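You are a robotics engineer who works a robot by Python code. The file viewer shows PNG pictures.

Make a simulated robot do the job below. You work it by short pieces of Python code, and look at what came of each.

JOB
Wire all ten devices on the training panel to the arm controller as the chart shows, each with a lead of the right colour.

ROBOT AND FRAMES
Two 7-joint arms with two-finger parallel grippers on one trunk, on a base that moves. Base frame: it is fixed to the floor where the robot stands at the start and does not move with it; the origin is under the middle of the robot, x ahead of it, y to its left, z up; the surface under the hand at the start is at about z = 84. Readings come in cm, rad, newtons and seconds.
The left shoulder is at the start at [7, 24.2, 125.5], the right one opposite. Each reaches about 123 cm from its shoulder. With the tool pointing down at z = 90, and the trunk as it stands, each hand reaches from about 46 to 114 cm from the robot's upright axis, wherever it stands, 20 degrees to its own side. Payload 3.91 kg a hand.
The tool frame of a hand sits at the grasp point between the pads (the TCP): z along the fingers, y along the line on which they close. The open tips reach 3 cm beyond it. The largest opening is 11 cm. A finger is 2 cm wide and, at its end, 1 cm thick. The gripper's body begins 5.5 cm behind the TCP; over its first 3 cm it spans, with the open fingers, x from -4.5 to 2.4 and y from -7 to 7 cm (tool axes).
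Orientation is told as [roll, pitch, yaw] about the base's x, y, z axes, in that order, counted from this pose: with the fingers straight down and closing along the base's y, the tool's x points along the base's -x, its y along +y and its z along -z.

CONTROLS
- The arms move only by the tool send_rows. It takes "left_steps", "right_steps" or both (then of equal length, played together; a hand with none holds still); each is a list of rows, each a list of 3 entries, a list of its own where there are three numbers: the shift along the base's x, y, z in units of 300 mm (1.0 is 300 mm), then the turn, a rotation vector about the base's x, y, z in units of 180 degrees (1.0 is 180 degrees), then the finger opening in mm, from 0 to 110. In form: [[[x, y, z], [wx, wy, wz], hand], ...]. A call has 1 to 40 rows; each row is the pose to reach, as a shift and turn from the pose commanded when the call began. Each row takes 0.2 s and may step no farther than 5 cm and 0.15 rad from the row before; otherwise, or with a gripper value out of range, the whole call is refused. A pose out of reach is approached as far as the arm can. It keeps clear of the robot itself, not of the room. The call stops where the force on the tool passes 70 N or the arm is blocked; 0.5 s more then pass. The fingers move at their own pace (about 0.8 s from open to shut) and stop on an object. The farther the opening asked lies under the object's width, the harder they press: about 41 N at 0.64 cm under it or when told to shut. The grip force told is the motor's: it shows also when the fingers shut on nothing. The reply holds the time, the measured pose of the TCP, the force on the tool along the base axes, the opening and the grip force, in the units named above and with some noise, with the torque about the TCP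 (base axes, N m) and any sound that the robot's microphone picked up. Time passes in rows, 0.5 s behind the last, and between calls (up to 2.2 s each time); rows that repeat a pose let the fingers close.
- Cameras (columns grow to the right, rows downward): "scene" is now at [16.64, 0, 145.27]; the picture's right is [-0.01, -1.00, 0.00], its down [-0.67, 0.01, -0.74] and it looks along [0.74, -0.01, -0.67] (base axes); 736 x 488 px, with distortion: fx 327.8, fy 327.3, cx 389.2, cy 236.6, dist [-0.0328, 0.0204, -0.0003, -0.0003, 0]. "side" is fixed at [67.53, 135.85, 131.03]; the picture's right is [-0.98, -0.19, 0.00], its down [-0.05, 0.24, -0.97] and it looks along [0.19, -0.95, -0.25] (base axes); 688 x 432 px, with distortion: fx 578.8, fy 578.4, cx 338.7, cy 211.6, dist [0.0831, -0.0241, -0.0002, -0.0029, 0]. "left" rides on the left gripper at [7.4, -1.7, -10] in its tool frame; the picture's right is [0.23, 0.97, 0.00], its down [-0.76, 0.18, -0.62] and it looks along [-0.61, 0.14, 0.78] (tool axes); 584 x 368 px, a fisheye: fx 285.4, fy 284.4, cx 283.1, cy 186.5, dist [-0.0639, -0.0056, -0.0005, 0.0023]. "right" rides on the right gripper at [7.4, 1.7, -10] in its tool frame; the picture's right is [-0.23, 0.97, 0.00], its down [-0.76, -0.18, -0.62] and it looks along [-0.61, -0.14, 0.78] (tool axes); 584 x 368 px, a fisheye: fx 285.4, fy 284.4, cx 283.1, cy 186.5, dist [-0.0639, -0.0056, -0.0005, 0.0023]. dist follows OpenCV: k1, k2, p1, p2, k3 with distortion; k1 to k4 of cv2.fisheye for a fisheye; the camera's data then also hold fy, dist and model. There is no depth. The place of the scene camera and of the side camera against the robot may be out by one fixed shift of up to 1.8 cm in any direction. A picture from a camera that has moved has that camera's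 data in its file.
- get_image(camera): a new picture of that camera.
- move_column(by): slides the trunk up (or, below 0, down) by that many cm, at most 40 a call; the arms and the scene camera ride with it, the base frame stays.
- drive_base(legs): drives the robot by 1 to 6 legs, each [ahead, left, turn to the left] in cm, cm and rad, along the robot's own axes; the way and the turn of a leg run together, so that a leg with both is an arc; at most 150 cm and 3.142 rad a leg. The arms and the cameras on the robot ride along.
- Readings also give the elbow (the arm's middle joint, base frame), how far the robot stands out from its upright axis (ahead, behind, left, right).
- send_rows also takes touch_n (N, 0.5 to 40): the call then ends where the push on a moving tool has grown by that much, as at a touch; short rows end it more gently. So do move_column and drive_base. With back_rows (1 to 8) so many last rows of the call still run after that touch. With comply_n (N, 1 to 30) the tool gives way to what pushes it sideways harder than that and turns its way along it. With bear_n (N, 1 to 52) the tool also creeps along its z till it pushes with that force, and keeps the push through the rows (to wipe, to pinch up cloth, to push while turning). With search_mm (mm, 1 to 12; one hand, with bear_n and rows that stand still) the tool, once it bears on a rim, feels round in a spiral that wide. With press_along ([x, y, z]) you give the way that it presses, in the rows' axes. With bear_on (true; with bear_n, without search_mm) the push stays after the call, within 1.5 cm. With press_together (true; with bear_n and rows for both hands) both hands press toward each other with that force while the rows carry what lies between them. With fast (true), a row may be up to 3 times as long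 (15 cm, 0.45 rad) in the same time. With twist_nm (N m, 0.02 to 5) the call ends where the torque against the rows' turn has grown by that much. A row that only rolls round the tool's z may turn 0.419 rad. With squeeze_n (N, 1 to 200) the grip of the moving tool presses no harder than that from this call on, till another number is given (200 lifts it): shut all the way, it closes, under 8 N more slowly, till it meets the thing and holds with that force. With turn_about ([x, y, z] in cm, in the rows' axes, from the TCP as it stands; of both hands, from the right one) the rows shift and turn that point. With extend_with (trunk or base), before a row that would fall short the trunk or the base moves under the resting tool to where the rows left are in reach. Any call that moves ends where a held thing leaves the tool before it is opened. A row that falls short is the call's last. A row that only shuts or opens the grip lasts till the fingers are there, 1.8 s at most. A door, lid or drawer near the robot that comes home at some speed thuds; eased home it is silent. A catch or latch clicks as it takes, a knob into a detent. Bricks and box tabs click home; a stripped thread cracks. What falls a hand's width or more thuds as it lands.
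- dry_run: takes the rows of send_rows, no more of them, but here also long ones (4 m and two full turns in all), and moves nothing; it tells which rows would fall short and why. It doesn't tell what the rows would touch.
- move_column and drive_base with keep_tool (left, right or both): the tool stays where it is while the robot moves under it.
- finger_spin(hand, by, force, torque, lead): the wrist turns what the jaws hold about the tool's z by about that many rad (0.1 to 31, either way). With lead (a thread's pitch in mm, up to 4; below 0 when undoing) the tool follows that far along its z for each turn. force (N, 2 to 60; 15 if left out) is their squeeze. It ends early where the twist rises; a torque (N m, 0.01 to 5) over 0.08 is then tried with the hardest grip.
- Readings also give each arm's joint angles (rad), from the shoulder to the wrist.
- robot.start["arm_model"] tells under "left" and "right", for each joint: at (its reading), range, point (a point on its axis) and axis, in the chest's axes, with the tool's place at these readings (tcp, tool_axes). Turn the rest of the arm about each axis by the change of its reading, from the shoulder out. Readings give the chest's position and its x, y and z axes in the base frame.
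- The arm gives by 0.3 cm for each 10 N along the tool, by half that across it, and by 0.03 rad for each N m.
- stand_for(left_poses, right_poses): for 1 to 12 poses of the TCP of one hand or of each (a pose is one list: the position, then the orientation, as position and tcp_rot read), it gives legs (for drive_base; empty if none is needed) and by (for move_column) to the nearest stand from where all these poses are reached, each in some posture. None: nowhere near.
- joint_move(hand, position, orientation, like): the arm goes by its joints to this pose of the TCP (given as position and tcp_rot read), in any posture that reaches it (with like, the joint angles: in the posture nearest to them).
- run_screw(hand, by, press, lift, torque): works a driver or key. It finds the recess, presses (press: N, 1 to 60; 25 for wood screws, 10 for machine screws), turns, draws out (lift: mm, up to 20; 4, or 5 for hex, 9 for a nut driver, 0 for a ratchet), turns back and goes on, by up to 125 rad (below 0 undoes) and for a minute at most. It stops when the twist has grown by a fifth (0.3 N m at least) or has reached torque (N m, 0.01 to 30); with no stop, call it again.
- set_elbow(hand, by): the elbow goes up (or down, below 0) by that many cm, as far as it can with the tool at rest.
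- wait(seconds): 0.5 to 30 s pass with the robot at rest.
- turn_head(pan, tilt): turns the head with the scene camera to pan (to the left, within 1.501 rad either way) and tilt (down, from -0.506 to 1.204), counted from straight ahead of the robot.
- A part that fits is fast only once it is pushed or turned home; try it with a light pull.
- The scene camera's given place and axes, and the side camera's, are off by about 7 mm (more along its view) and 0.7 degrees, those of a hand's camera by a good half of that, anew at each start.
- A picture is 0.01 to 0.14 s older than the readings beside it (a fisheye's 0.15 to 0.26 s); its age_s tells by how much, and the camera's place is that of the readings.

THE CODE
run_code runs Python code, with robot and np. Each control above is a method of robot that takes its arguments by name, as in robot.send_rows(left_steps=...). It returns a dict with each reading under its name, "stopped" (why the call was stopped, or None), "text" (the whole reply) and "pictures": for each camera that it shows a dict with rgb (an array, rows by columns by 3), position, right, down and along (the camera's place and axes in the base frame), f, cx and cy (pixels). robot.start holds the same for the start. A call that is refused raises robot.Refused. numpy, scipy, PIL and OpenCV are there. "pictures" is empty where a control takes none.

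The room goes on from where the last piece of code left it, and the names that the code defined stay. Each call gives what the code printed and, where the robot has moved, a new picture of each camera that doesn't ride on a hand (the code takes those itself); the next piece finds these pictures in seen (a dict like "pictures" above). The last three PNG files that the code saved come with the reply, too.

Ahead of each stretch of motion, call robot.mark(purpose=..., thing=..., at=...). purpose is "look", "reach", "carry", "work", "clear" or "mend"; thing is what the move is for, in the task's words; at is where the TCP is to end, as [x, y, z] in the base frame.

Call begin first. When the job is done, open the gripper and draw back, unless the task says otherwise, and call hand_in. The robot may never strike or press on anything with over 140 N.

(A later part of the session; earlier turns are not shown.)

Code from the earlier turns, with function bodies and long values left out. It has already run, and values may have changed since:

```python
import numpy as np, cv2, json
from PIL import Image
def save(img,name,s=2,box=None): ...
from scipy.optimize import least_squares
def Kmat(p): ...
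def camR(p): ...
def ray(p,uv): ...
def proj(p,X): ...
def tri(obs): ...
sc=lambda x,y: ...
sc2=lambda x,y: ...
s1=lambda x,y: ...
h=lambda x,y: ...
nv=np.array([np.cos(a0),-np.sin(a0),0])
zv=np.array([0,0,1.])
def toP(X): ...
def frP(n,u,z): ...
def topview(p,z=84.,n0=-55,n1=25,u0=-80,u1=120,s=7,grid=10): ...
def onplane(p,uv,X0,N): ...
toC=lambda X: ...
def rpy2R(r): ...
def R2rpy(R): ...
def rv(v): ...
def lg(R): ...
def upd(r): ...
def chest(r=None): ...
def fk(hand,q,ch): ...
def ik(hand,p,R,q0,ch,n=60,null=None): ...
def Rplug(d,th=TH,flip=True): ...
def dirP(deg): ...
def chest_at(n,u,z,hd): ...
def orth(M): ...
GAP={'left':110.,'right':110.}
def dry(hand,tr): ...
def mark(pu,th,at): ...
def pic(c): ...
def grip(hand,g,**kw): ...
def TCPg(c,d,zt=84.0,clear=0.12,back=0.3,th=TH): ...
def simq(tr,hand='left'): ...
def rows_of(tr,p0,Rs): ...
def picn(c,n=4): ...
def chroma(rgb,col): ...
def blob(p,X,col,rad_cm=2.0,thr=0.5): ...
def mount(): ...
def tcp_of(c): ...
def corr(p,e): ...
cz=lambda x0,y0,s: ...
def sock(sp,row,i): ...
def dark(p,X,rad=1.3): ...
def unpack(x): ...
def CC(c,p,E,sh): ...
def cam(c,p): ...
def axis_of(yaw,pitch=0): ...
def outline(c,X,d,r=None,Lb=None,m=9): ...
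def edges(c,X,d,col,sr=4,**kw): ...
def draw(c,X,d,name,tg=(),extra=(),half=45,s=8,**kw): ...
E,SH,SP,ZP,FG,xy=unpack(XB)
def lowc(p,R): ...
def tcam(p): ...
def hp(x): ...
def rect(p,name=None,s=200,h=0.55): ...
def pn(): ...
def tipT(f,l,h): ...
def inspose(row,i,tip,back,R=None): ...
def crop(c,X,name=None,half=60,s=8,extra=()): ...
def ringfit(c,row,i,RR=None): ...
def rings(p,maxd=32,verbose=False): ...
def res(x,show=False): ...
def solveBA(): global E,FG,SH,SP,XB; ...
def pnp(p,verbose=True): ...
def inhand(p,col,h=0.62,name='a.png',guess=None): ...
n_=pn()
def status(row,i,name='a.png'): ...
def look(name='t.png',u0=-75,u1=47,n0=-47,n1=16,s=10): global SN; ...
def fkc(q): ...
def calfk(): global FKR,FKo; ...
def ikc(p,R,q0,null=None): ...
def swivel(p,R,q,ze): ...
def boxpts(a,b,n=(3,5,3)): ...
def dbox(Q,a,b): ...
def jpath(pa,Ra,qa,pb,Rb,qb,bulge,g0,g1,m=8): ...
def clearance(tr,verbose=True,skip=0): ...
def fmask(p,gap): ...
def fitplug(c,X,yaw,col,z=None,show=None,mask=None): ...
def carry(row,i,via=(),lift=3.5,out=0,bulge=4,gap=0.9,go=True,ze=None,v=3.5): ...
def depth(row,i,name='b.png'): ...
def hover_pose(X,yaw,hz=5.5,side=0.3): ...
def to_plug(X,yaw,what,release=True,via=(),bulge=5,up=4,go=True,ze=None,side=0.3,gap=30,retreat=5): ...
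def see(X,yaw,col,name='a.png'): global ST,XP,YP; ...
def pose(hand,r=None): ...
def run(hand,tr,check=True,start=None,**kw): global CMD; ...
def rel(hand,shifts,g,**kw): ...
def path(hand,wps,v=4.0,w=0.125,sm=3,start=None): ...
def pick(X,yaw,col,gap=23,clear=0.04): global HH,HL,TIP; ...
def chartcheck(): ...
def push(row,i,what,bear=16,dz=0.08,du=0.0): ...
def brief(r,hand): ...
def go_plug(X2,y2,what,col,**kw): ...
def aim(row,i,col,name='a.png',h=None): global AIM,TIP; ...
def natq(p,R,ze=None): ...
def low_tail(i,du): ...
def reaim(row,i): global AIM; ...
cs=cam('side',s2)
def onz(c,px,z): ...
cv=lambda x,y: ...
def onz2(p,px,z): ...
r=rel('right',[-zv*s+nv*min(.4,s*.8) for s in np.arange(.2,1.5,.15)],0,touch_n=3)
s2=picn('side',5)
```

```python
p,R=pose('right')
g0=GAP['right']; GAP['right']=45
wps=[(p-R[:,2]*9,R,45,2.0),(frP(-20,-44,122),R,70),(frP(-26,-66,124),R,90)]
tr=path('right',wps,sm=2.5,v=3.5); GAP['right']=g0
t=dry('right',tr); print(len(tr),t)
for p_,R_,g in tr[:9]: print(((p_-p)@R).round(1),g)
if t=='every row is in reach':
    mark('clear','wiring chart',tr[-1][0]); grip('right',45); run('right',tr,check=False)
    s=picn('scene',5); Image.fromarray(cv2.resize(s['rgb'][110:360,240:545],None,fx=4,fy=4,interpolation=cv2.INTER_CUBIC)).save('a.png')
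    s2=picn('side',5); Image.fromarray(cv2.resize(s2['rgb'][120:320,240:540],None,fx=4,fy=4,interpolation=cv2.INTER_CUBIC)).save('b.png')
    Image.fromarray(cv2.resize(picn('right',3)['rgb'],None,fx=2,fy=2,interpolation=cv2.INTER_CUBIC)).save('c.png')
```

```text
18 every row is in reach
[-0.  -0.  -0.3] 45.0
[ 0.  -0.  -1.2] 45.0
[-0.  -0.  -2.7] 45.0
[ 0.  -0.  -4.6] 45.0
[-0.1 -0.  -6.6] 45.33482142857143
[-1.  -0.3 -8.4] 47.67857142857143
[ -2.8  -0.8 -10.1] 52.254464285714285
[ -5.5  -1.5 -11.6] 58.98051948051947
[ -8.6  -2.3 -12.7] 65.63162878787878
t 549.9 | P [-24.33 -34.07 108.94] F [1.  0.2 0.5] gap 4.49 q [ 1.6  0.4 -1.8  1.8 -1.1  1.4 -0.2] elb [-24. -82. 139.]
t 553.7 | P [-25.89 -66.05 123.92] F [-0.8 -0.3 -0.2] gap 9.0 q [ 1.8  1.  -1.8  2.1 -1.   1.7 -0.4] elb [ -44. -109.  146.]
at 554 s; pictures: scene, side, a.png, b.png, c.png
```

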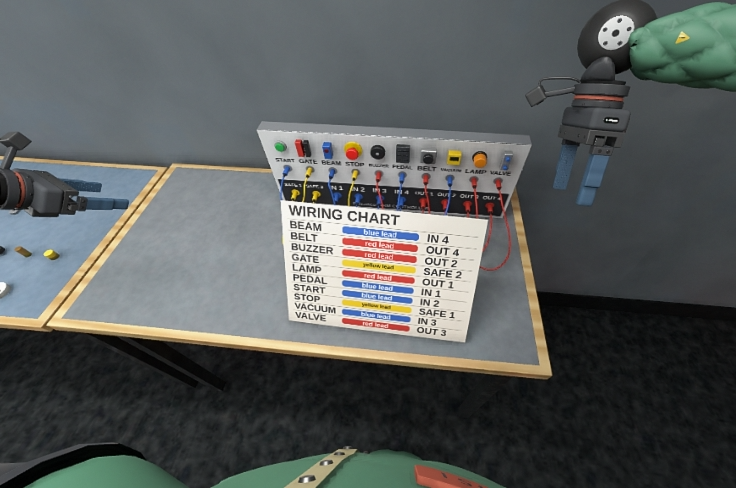

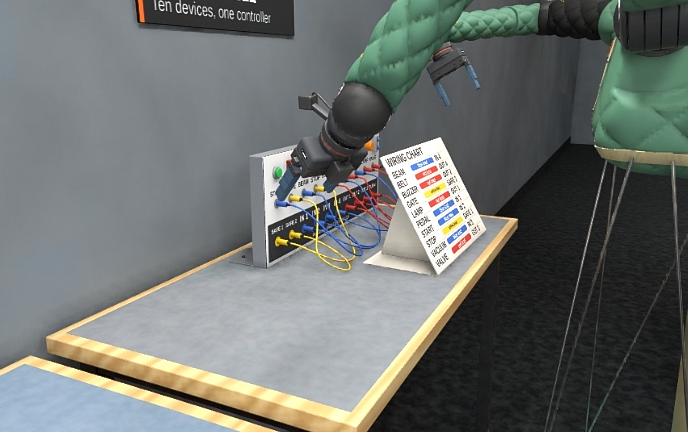

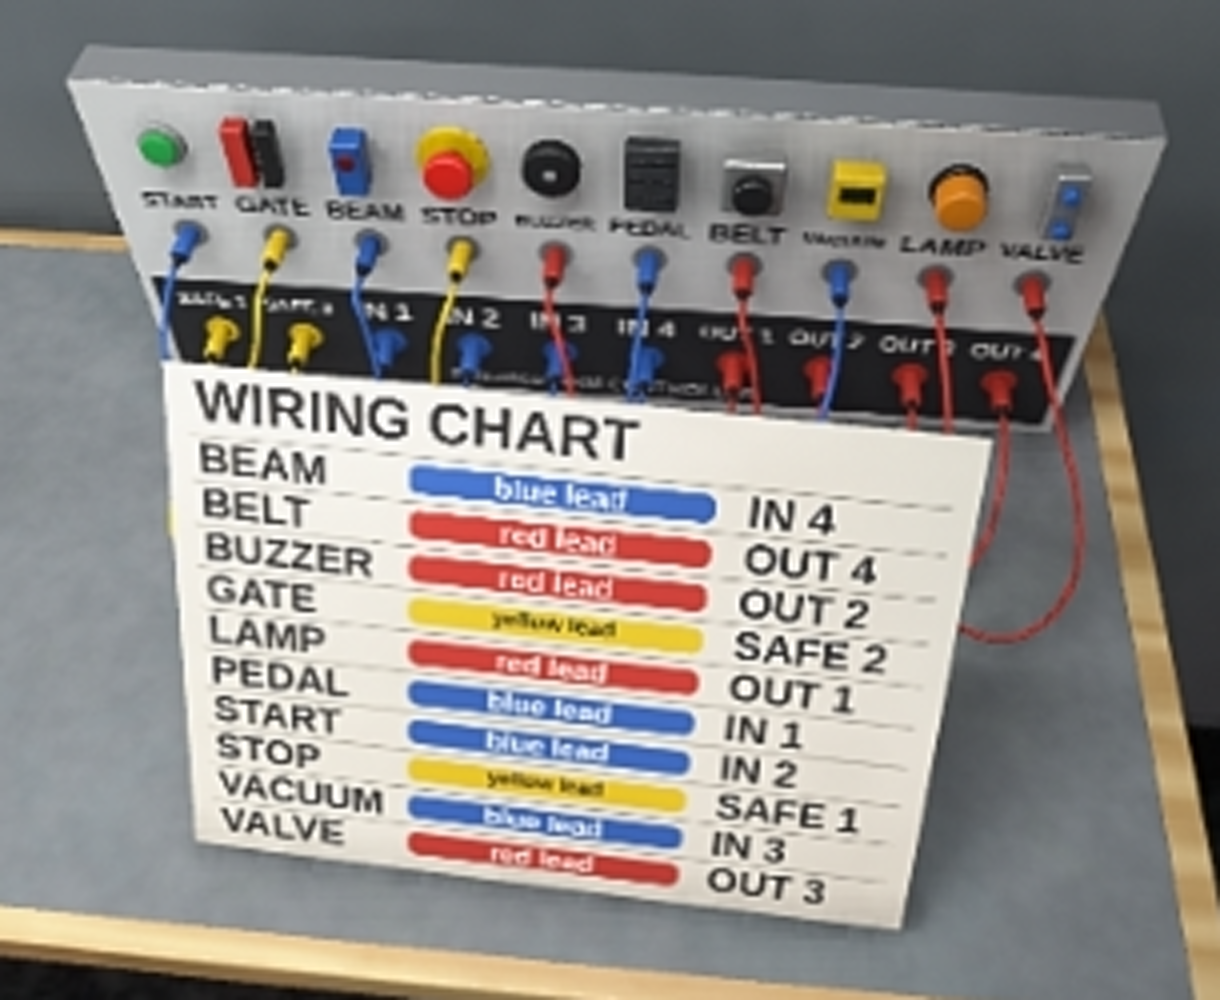

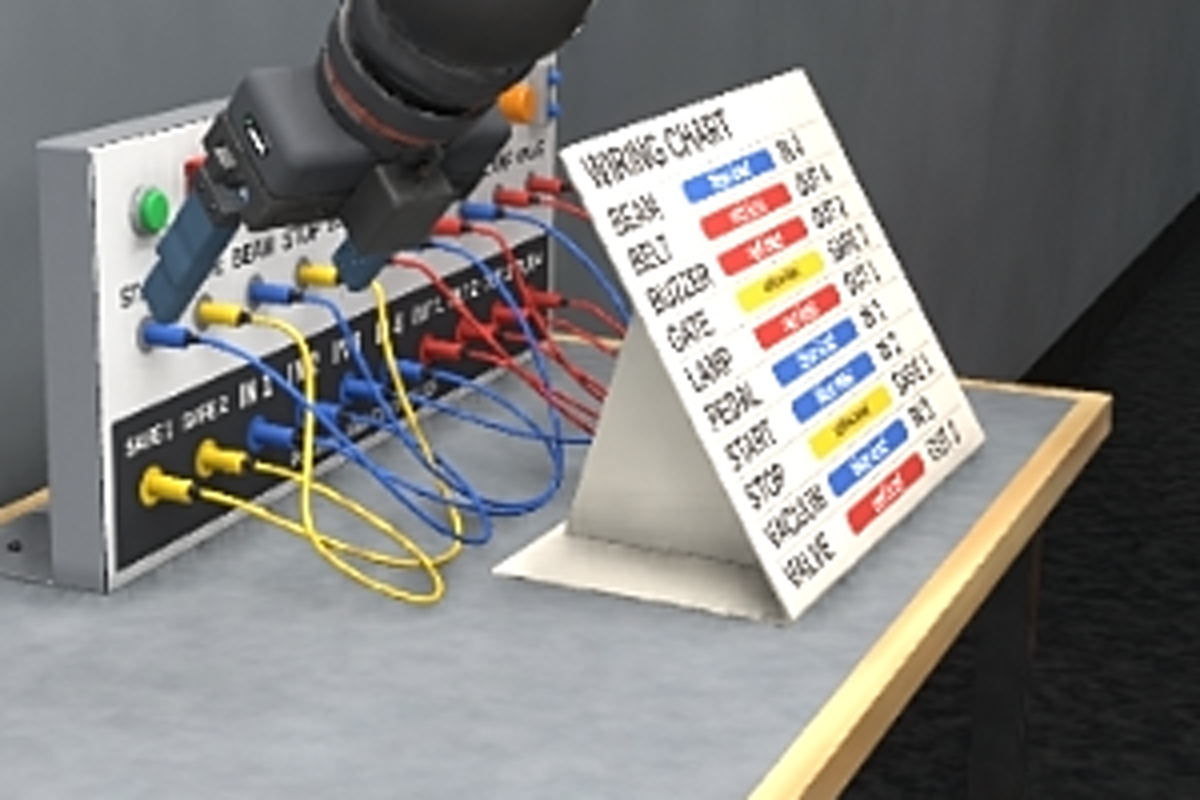

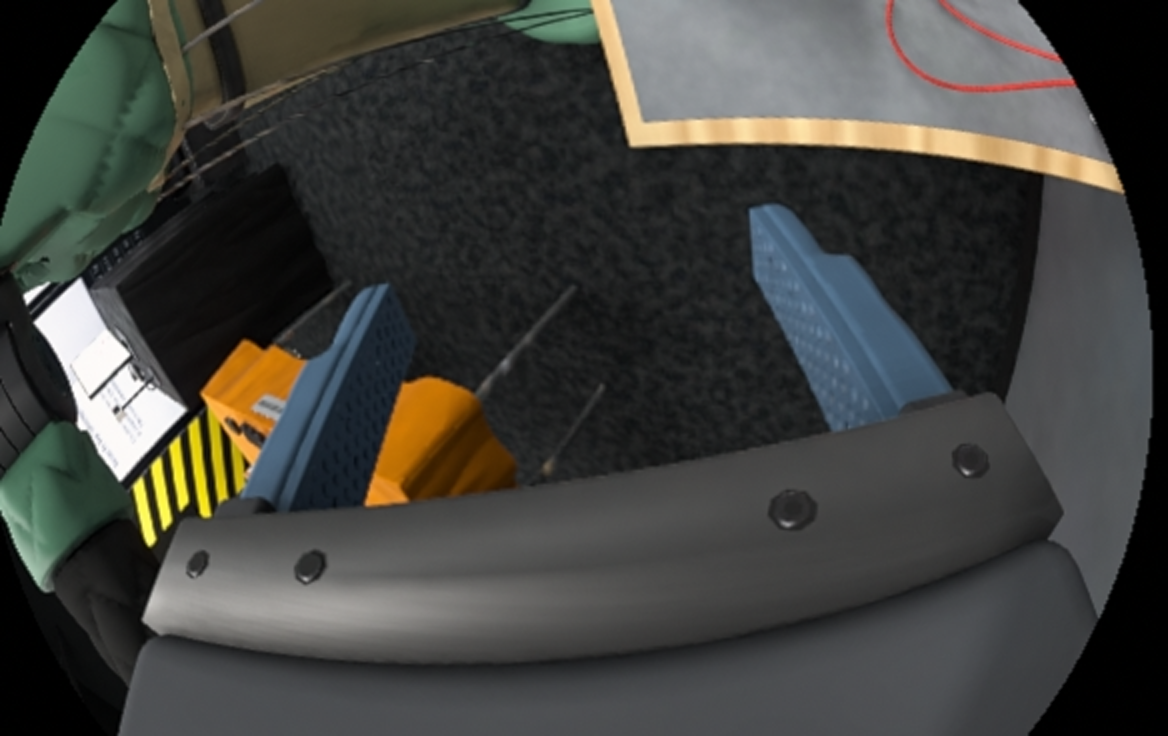

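```python
c=cam('scene',s); S_=8; x0,y0=275,160
im=cv2.resize(s['rgb'][y0:222,x0:512],None,fx=S_,fy=S_,interpolation=cv2.INTER_CUBIC)
for row in 'UL':
    for i in range(10):
        for d,col in((0,(255,255,255)),(2.75,(0,255,0))):
            q=proj(c,(sock(SP,row,i)-n_*d)[None])[0]; cv2.drawMarker(im,(int((q[0]-x0+.5)*S_),int((q[1]-y0+.5)*S_)),col,cv2.MARKER_CROSS,7,1)
Image.fromarray(im).save('a.png')
cv2_=lambda x,y:((x+.5)/4-.5+240,(y+.5)/4-.5+120)
for nm,now,was in[('back left',(492,572),(1166-960,565)),('front left',(793,620),(1455-960,612)),('front right',(986,438),(1677-960,435))]:
    a=onz2(s2,cv2_(*now),84.2); b=onz2(s2,cv(*was),84.2); print(nm,(a-b).round(1))
```

```text
Traceback (most recent call last):
  File "code139", line 6, in <module>
    q=proj(c,(sock(SP,row,i)-n_*d)[None])[0]; cv2.drawMarker(im,(int((q[0]-x0+.5)*S_),int((q[1]-y0+.5)*S_)),col,cv2.MARKER_CROSS,7,1)
                                                                      ~^^^
IndexError: invalid index to scalar variable.
at 554 s; pictures: none, as the robot has not moved
```

```python
for row in 'UL':
    for i in range(10):
        for d,col in((0,(255,255,255)),(2.75,(0,255,0))):
            q=np.ravel(proj(c,(sock(SP,row,i)-n_*d)[None])); cv2.drawMarker(im,(int((q[0]-x0+.5)*S_),int((q[1]-y0+.5)*S_)),col,cv2.MARKER_CROSS,7,1)
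Image.fromarray(im).save('a.png')
cv2_=lambda x,y:((x+.5)/4-.5+240,(y+.5)/4-.5+120)
for nm,now,was in[('back left',(492,572),(1166-960,565)),('front left',(793,620),(1455-960,612)),('front right',(986,438),(1677-960,435))]:
    a=onz2(s2,cv2_(*now),84.2); b=onz2(s2,cv(*was),84.2); print(nm,(a-b).round(1))
```

```text
back left [-3.1 -0.1  0. ]
front left [-3.4 -0.2  0. ]
front right [-2.1 -0.1  0. ]
at 554 s; pictures: a.png
```

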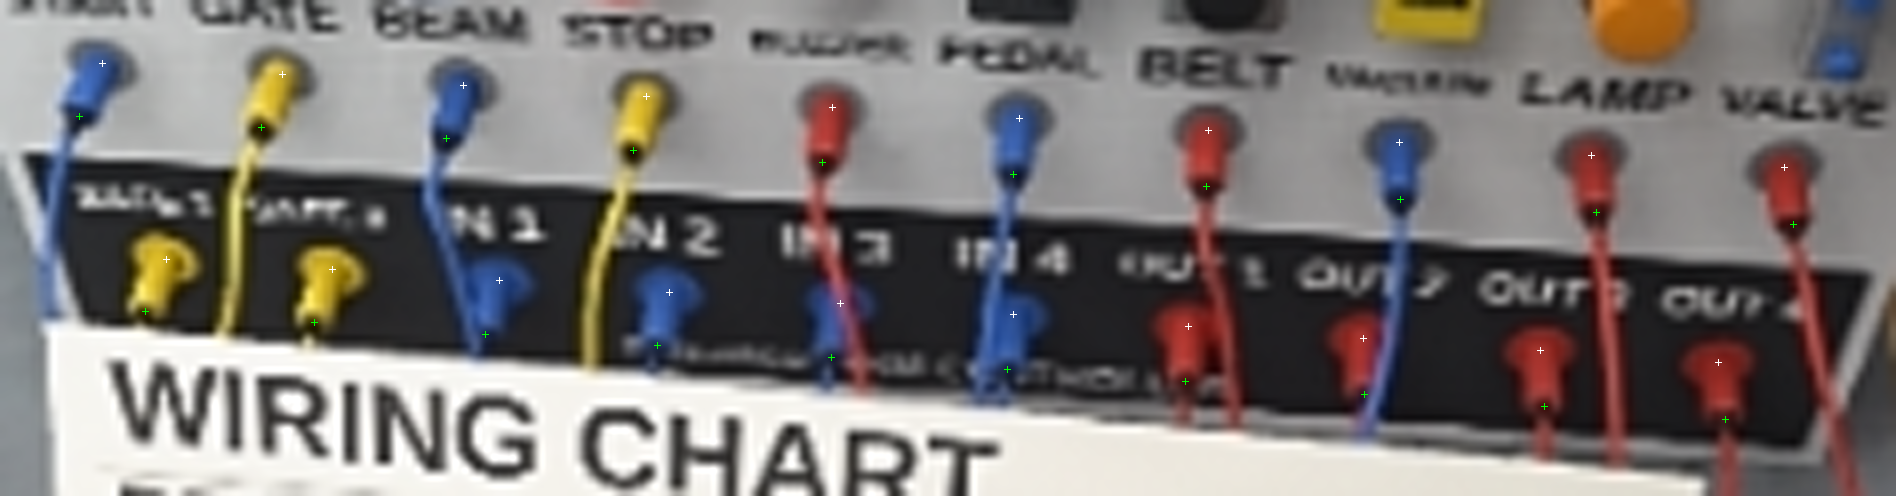

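Request:
hand_in()

```text
Handed in.
```

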